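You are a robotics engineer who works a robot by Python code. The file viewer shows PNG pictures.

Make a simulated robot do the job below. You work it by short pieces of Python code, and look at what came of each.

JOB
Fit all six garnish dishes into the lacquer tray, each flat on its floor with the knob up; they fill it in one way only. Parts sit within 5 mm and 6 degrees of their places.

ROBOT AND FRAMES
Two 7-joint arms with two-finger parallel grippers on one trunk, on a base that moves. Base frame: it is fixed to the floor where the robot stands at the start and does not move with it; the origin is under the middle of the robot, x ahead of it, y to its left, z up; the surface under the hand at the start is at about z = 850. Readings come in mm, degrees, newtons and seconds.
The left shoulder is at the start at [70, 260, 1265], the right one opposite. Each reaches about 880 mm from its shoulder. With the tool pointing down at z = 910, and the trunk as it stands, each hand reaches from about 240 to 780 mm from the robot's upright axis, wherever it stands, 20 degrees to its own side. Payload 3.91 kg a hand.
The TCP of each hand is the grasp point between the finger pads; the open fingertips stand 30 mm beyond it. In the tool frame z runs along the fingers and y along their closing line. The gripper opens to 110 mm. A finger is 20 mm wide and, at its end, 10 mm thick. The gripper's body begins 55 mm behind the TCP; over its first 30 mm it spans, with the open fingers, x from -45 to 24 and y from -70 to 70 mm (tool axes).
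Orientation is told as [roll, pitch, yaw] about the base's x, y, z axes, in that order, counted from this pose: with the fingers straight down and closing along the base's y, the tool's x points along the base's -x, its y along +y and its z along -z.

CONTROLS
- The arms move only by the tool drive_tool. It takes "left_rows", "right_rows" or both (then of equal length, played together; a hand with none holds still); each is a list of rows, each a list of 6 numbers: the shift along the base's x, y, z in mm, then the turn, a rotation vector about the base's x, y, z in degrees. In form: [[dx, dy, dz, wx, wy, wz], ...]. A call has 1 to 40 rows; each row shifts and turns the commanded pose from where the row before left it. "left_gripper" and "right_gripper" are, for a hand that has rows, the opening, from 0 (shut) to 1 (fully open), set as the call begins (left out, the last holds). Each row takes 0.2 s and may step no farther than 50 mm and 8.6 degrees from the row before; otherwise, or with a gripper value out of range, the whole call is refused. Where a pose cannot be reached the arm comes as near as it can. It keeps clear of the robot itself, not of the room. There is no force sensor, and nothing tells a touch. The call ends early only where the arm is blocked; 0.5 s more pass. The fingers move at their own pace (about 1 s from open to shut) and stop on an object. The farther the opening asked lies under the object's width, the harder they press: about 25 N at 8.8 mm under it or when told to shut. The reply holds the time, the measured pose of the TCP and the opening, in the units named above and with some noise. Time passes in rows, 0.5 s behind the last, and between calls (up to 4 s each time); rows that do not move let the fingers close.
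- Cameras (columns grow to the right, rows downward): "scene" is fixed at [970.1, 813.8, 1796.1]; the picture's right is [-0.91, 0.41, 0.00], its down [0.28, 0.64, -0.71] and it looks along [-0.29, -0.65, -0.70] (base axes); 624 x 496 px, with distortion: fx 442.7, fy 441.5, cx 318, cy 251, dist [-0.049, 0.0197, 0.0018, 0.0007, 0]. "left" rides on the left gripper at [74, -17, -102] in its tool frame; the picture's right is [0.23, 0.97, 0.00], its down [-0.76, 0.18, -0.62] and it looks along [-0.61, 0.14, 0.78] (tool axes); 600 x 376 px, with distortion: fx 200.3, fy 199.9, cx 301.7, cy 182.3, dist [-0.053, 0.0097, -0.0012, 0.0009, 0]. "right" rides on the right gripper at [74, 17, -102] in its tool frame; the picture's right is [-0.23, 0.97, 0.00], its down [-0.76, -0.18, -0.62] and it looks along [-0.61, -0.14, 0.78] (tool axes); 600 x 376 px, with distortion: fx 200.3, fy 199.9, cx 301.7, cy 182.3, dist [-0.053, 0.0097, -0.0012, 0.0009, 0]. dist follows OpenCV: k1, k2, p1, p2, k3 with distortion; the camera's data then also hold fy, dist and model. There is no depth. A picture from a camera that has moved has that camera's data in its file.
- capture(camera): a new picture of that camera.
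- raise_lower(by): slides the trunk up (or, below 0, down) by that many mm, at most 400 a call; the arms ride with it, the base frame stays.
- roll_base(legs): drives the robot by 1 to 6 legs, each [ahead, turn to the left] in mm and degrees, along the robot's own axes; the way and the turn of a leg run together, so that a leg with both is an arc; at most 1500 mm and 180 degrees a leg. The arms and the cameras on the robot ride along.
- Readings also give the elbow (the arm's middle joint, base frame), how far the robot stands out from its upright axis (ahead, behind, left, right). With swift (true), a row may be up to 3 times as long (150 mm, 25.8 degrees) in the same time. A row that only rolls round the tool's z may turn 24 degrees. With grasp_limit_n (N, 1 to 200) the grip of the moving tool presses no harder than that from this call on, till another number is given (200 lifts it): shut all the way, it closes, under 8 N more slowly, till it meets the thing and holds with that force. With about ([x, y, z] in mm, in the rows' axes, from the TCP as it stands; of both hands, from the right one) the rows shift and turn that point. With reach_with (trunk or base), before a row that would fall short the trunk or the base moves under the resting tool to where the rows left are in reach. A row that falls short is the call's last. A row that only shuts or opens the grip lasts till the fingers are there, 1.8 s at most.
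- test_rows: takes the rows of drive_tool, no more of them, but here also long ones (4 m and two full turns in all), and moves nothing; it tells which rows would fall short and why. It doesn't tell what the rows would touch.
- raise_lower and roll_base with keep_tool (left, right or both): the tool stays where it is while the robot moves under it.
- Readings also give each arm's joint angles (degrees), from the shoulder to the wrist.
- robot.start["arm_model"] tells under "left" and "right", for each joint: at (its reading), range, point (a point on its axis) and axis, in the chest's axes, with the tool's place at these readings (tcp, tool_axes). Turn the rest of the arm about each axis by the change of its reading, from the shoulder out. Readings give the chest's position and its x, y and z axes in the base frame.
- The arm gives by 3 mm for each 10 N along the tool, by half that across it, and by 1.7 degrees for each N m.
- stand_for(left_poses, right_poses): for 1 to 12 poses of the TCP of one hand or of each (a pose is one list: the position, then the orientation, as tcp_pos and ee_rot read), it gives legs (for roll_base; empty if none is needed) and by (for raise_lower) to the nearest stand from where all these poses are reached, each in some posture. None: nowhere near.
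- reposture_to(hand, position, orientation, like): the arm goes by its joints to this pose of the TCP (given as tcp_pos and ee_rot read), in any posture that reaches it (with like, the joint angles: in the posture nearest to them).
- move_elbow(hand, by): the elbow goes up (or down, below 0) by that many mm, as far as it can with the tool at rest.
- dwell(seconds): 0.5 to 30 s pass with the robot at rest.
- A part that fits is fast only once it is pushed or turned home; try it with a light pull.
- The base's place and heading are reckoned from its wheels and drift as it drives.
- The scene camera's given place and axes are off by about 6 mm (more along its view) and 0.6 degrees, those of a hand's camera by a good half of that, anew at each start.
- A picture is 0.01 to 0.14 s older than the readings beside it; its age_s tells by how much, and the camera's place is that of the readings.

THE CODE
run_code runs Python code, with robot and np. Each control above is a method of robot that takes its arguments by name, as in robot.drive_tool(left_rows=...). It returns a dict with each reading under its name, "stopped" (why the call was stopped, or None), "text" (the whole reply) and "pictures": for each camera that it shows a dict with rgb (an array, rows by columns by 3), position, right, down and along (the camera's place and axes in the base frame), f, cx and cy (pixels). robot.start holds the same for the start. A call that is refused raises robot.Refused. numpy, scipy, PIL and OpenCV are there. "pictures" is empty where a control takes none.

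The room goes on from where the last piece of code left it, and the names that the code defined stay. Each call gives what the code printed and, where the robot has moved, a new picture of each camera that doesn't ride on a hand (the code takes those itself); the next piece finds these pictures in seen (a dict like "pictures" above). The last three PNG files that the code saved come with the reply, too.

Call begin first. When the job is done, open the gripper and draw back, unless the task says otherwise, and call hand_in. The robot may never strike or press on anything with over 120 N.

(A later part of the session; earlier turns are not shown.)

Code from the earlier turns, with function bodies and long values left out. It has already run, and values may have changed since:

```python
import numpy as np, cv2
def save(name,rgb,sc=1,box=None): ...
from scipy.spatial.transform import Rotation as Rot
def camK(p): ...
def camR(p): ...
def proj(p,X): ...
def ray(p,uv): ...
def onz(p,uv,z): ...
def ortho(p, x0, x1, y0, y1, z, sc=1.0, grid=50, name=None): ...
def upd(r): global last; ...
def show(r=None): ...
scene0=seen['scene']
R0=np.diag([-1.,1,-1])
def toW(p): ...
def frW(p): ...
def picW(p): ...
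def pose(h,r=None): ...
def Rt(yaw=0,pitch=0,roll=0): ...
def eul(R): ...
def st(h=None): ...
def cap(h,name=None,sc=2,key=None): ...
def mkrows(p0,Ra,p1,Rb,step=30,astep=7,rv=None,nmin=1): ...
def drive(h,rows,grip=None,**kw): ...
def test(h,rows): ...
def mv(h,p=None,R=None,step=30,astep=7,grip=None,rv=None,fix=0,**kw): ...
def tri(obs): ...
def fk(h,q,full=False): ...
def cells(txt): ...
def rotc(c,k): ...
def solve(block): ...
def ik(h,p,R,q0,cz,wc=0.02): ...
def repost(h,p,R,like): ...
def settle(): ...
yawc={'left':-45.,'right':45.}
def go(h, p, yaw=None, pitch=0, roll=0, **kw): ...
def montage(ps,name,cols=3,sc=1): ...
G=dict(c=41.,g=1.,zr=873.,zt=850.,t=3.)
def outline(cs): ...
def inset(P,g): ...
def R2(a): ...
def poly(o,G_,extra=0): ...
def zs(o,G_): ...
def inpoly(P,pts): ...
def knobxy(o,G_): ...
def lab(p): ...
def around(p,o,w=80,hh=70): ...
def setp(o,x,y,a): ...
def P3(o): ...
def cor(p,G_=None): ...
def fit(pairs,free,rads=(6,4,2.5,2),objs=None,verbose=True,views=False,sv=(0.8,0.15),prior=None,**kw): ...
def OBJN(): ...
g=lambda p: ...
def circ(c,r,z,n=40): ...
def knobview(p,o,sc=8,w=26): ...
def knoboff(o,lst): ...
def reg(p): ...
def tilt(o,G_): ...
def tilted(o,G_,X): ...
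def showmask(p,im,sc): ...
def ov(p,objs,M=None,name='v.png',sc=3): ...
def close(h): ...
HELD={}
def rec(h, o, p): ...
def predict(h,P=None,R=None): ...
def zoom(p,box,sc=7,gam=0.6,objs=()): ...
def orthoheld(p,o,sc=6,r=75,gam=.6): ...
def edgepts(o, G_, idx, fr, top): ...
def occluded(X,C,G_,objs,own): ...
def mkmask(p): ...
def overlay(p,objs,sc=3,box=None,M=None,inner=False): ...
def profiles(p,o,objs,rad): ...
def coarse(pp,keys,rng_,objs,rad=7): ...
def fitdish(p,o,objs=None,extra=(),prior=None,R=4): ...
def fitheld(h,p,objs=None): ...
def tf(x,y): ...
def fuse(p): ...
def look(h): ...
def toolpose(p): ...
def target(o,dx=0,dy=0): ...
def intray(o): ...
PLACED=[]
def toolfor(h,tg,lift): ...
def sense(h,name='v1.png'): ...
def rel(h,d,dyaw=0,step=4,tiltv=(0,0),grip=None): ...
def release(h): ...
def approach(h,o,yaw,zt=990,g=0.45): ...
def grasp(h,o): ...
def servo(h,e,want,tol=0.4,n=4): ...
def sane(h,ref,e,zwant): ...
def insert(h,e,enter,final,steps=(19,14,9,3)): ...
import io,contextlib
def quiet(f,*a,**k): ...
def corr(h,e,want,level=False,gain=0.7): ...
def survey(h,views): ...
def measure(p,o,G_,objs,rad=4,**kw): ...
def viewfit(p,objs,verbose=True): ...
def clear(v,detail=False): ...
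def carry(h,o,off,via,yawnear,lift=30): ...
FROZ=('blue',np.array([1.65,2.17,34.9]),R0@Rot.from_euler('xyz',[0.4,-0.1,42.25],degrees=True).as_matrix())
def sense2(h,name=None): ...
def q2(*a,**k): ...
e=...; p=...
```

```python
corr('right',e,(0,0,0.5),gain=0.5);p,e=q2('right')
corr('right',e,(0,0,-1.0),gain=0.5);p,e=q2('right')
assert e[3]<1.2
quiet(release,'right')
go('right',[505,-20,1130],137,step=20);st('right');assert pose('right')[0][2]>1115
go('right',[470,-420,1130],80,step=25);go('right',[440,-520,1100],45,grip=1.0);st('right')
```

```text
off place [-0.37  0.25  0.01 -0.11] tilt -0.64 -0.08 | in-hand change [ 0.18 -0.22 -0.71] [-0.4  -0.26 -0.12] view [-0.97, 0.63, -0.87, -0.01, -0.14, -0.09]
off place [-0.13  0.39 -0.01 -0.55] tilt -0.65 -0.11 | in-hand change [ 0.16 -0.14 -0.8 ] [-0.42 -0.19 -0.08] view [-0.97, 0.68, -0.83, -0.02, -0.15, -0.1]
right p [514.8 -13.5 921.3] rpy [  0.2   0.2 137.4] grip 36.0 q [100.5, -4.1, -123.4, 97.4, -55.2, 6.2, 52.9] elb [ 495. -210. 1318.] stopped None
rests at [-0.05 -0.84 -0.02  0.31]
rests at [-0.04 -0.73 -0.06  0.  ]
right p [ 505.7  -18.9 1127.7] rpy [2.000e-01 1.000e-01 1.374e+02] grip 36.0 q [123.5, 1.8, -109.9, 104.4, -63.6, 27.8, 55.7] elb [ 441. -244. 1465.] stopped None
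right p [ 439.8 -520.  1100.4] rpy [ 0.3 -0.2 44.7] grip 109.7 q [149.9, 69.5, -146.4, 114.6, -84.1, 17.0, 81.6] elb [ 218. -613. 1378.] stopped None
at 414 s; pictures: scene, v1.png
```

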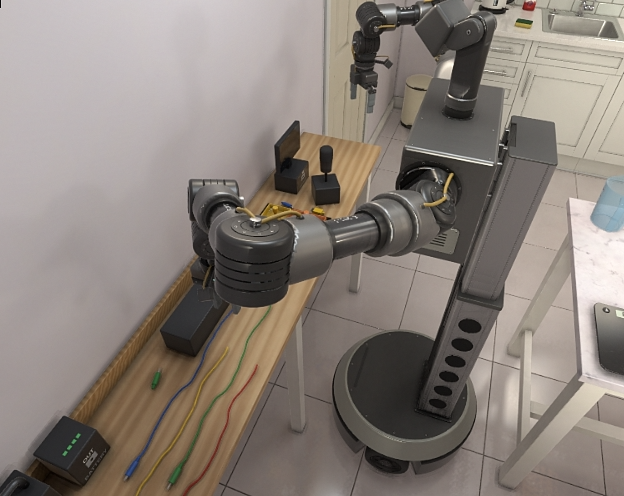

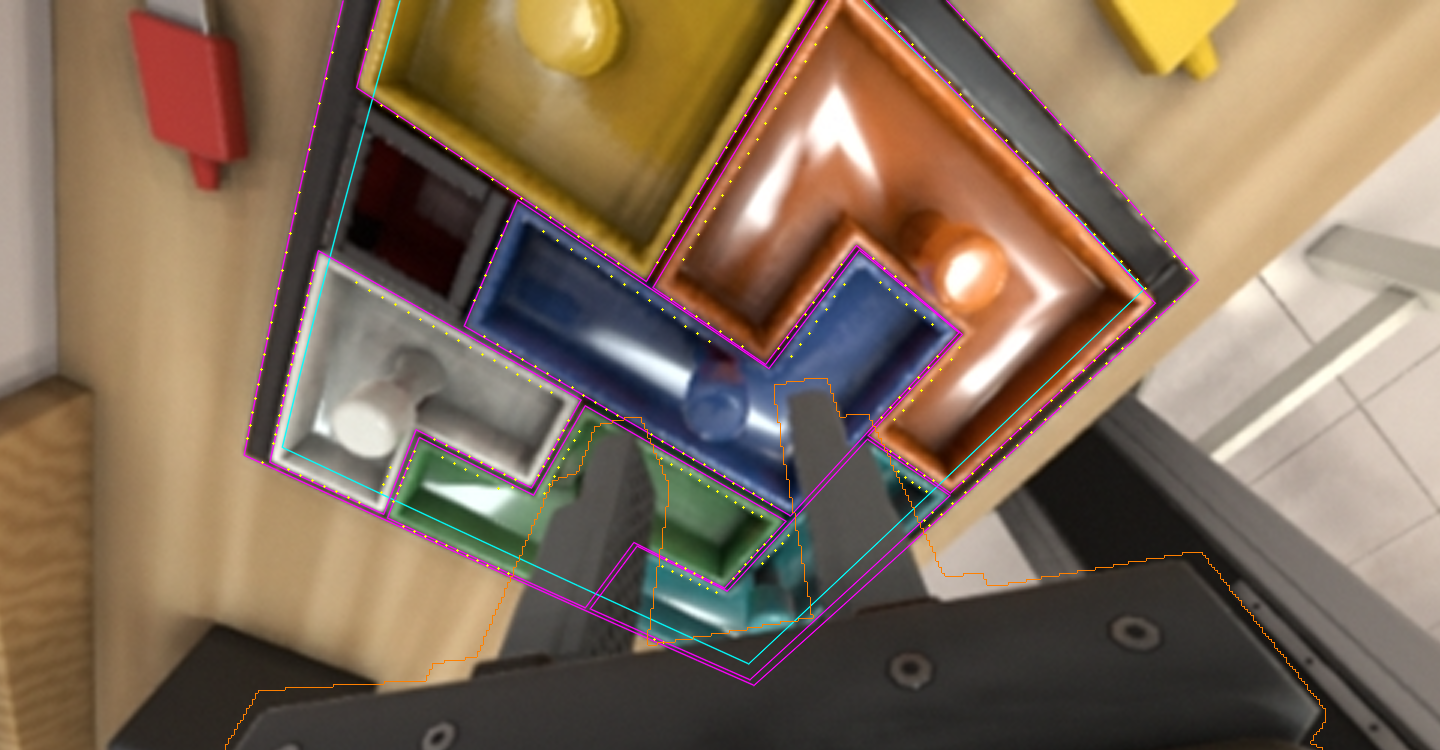

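```python
go('left',[500,150,1020],-80,grip=1.0)
ps,M=survey('left',[([510,0,1010],-45),([515,10,1010],-100),([520,-5,1010],-180)])
for o in PLACED: G[o+'p']=G[o+'q']=0.
M,rs=fit([(p,o) for p in ps for o in ['tray']+PLACED],sum([P3(o)+[o+'z',o+'p',o+'q'] for o in PLACED],[]),rads=(1.5,1.5),views=True,verbose=False)
for o in PLACED: print(o,intray(o).round(2),'tilt',round(G[o+'p'],2),round(G[o+'q'],2))
go('left',[500,150,1040],-120);go('left',[450,560,1080],-60);st()
upd(robot.dwell(seconds=3))
montage([cv2.resize(p['rgb'][:230,100:500],None,fx=2,fy=2,interpolation=cv2.INTER_CUBIC) for p in ps],'m.png',2)
sc_=robot.capture(camera='scene')['pictures']['scene']['rgb']
montage([scene0['rgb'][110:496,0:400],sc_[110:496,0:400]],'m2.png',2,2)
```

```text
teal [-0.53  0.32  0.02  0.26]
white [ 0.5  -0.02  0.26 -0.19]
green [ 0.04  1.    0.02 -0.41]
yellow [ 1.15 -0.79 -0.17 -0.2 ]
orange [-0.17  0.02 -0.24 -0.07]
blue [-0.23 -0.98  0.1   0.22]
teal [-0.5   0.38  0.08  0.17] tilt -0.28 0.3
white [ 0.56 -0.03  0.3  -0.32] tilt 0.32 -0.1
green [ 0.13  1.    0.04 -0.45] tilt 0.31 0.39
yellow [ 1.22 -0.8  -0.22 -0.24] tilt 0.05 0.32
orange [-0.09  0.04 -0.35 -0.11] tilt -0.25 0.38
blue [-0.21 -0.98  0.12  0.24] tilt 0.27 -0.06
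left p [ 450.5  552.7 1081.7] rpy [ -0.4   0.2 -61.3] grip 110.3 q [145.0, 71.6, -145.4, 106.2, -84.3, 14.0, 56.2] elb [ 222.  611. 1362.] stopped None
right p [ 439.9 -519.9 1100.8] rpy [ 0.2 -0.2 44.8] grip 109.7 q [149.5, 69.6, -146.4, 114.8, -83.8, 16.7, 81.7] elb [ 218. -608. 1378.] stopped None
at 433 s; pictures: scene, m.png, m2.png
```

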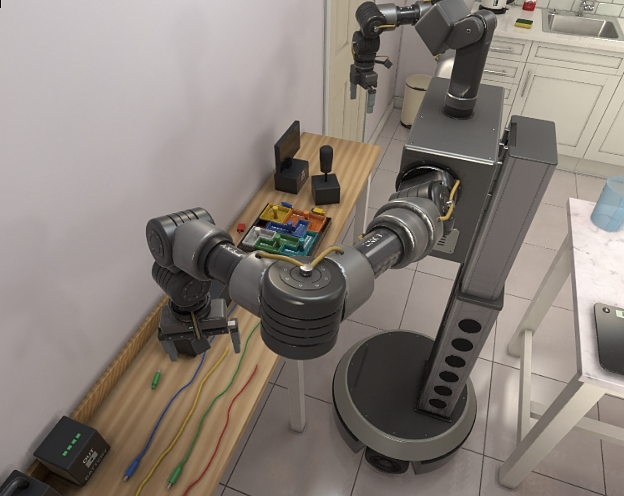

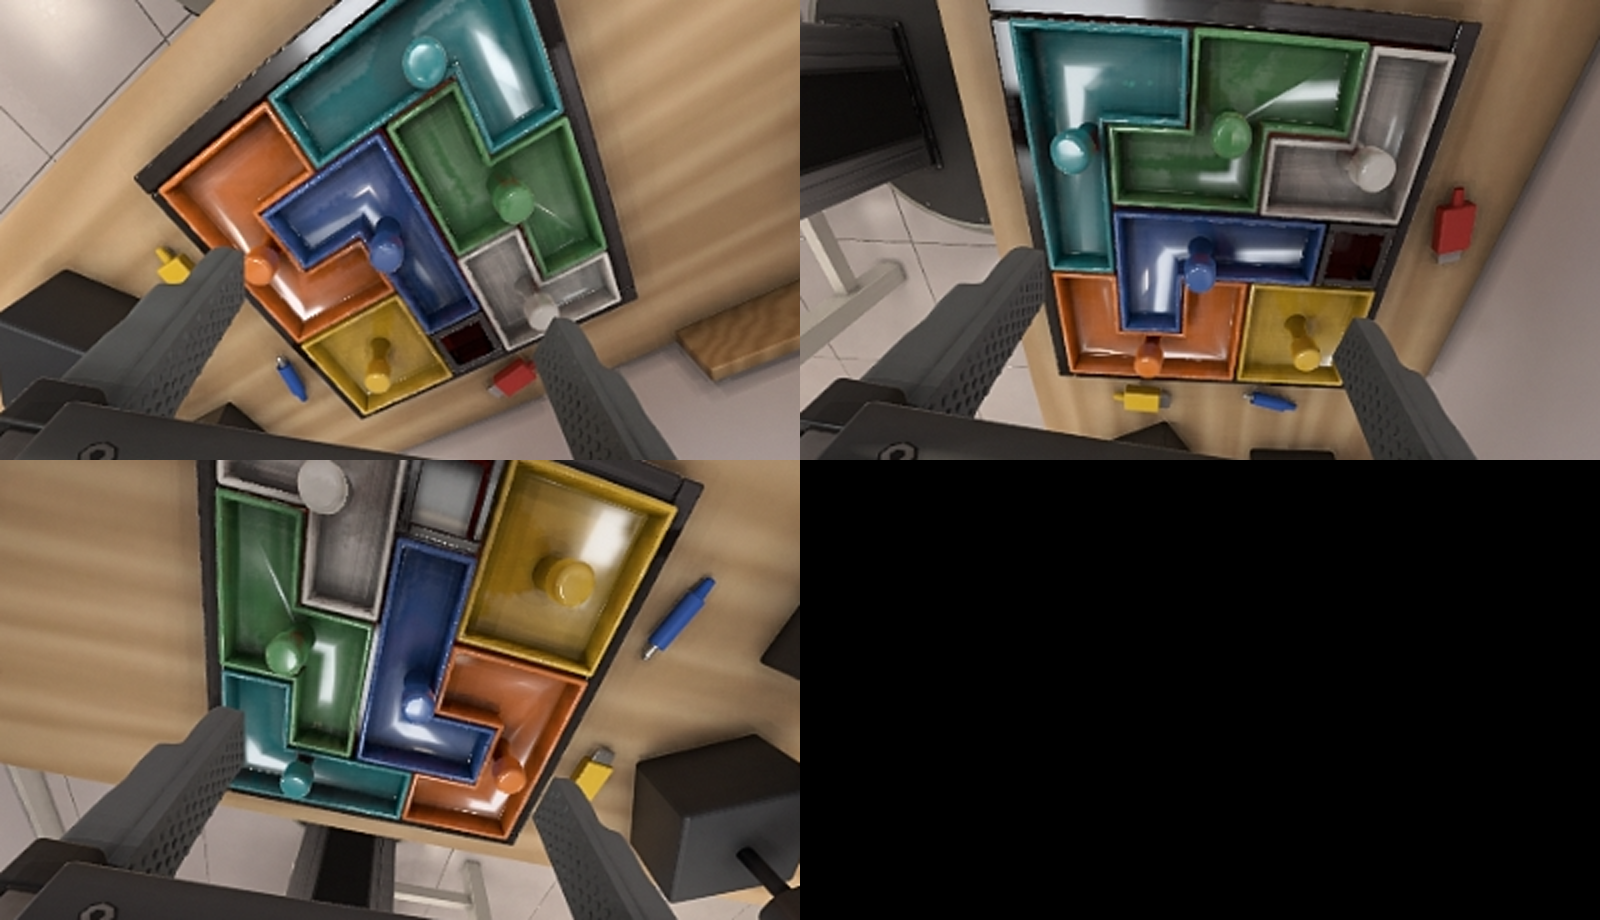

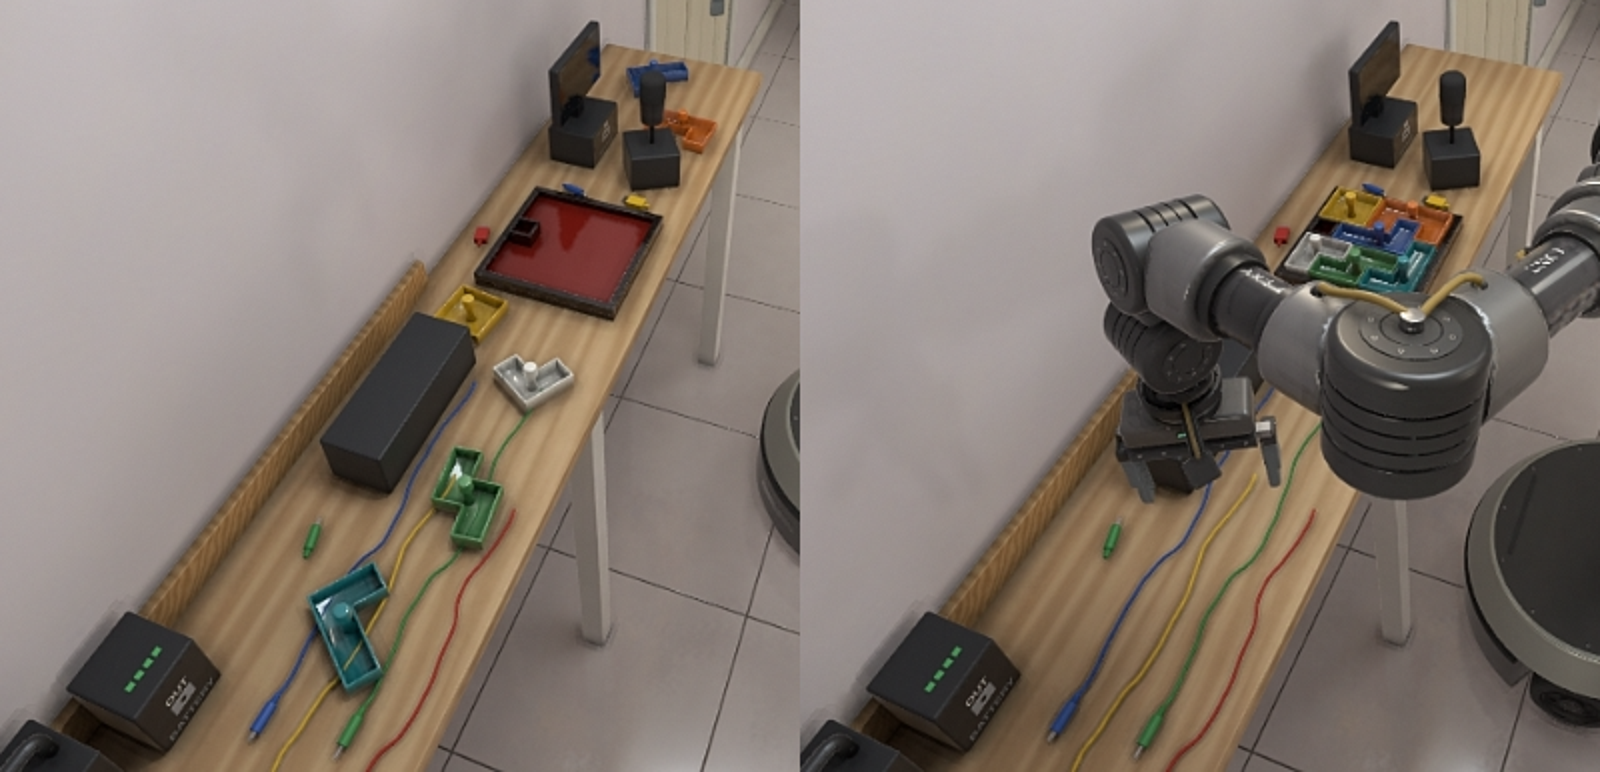

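Request:
hand_in()

```text
Handed in.
```

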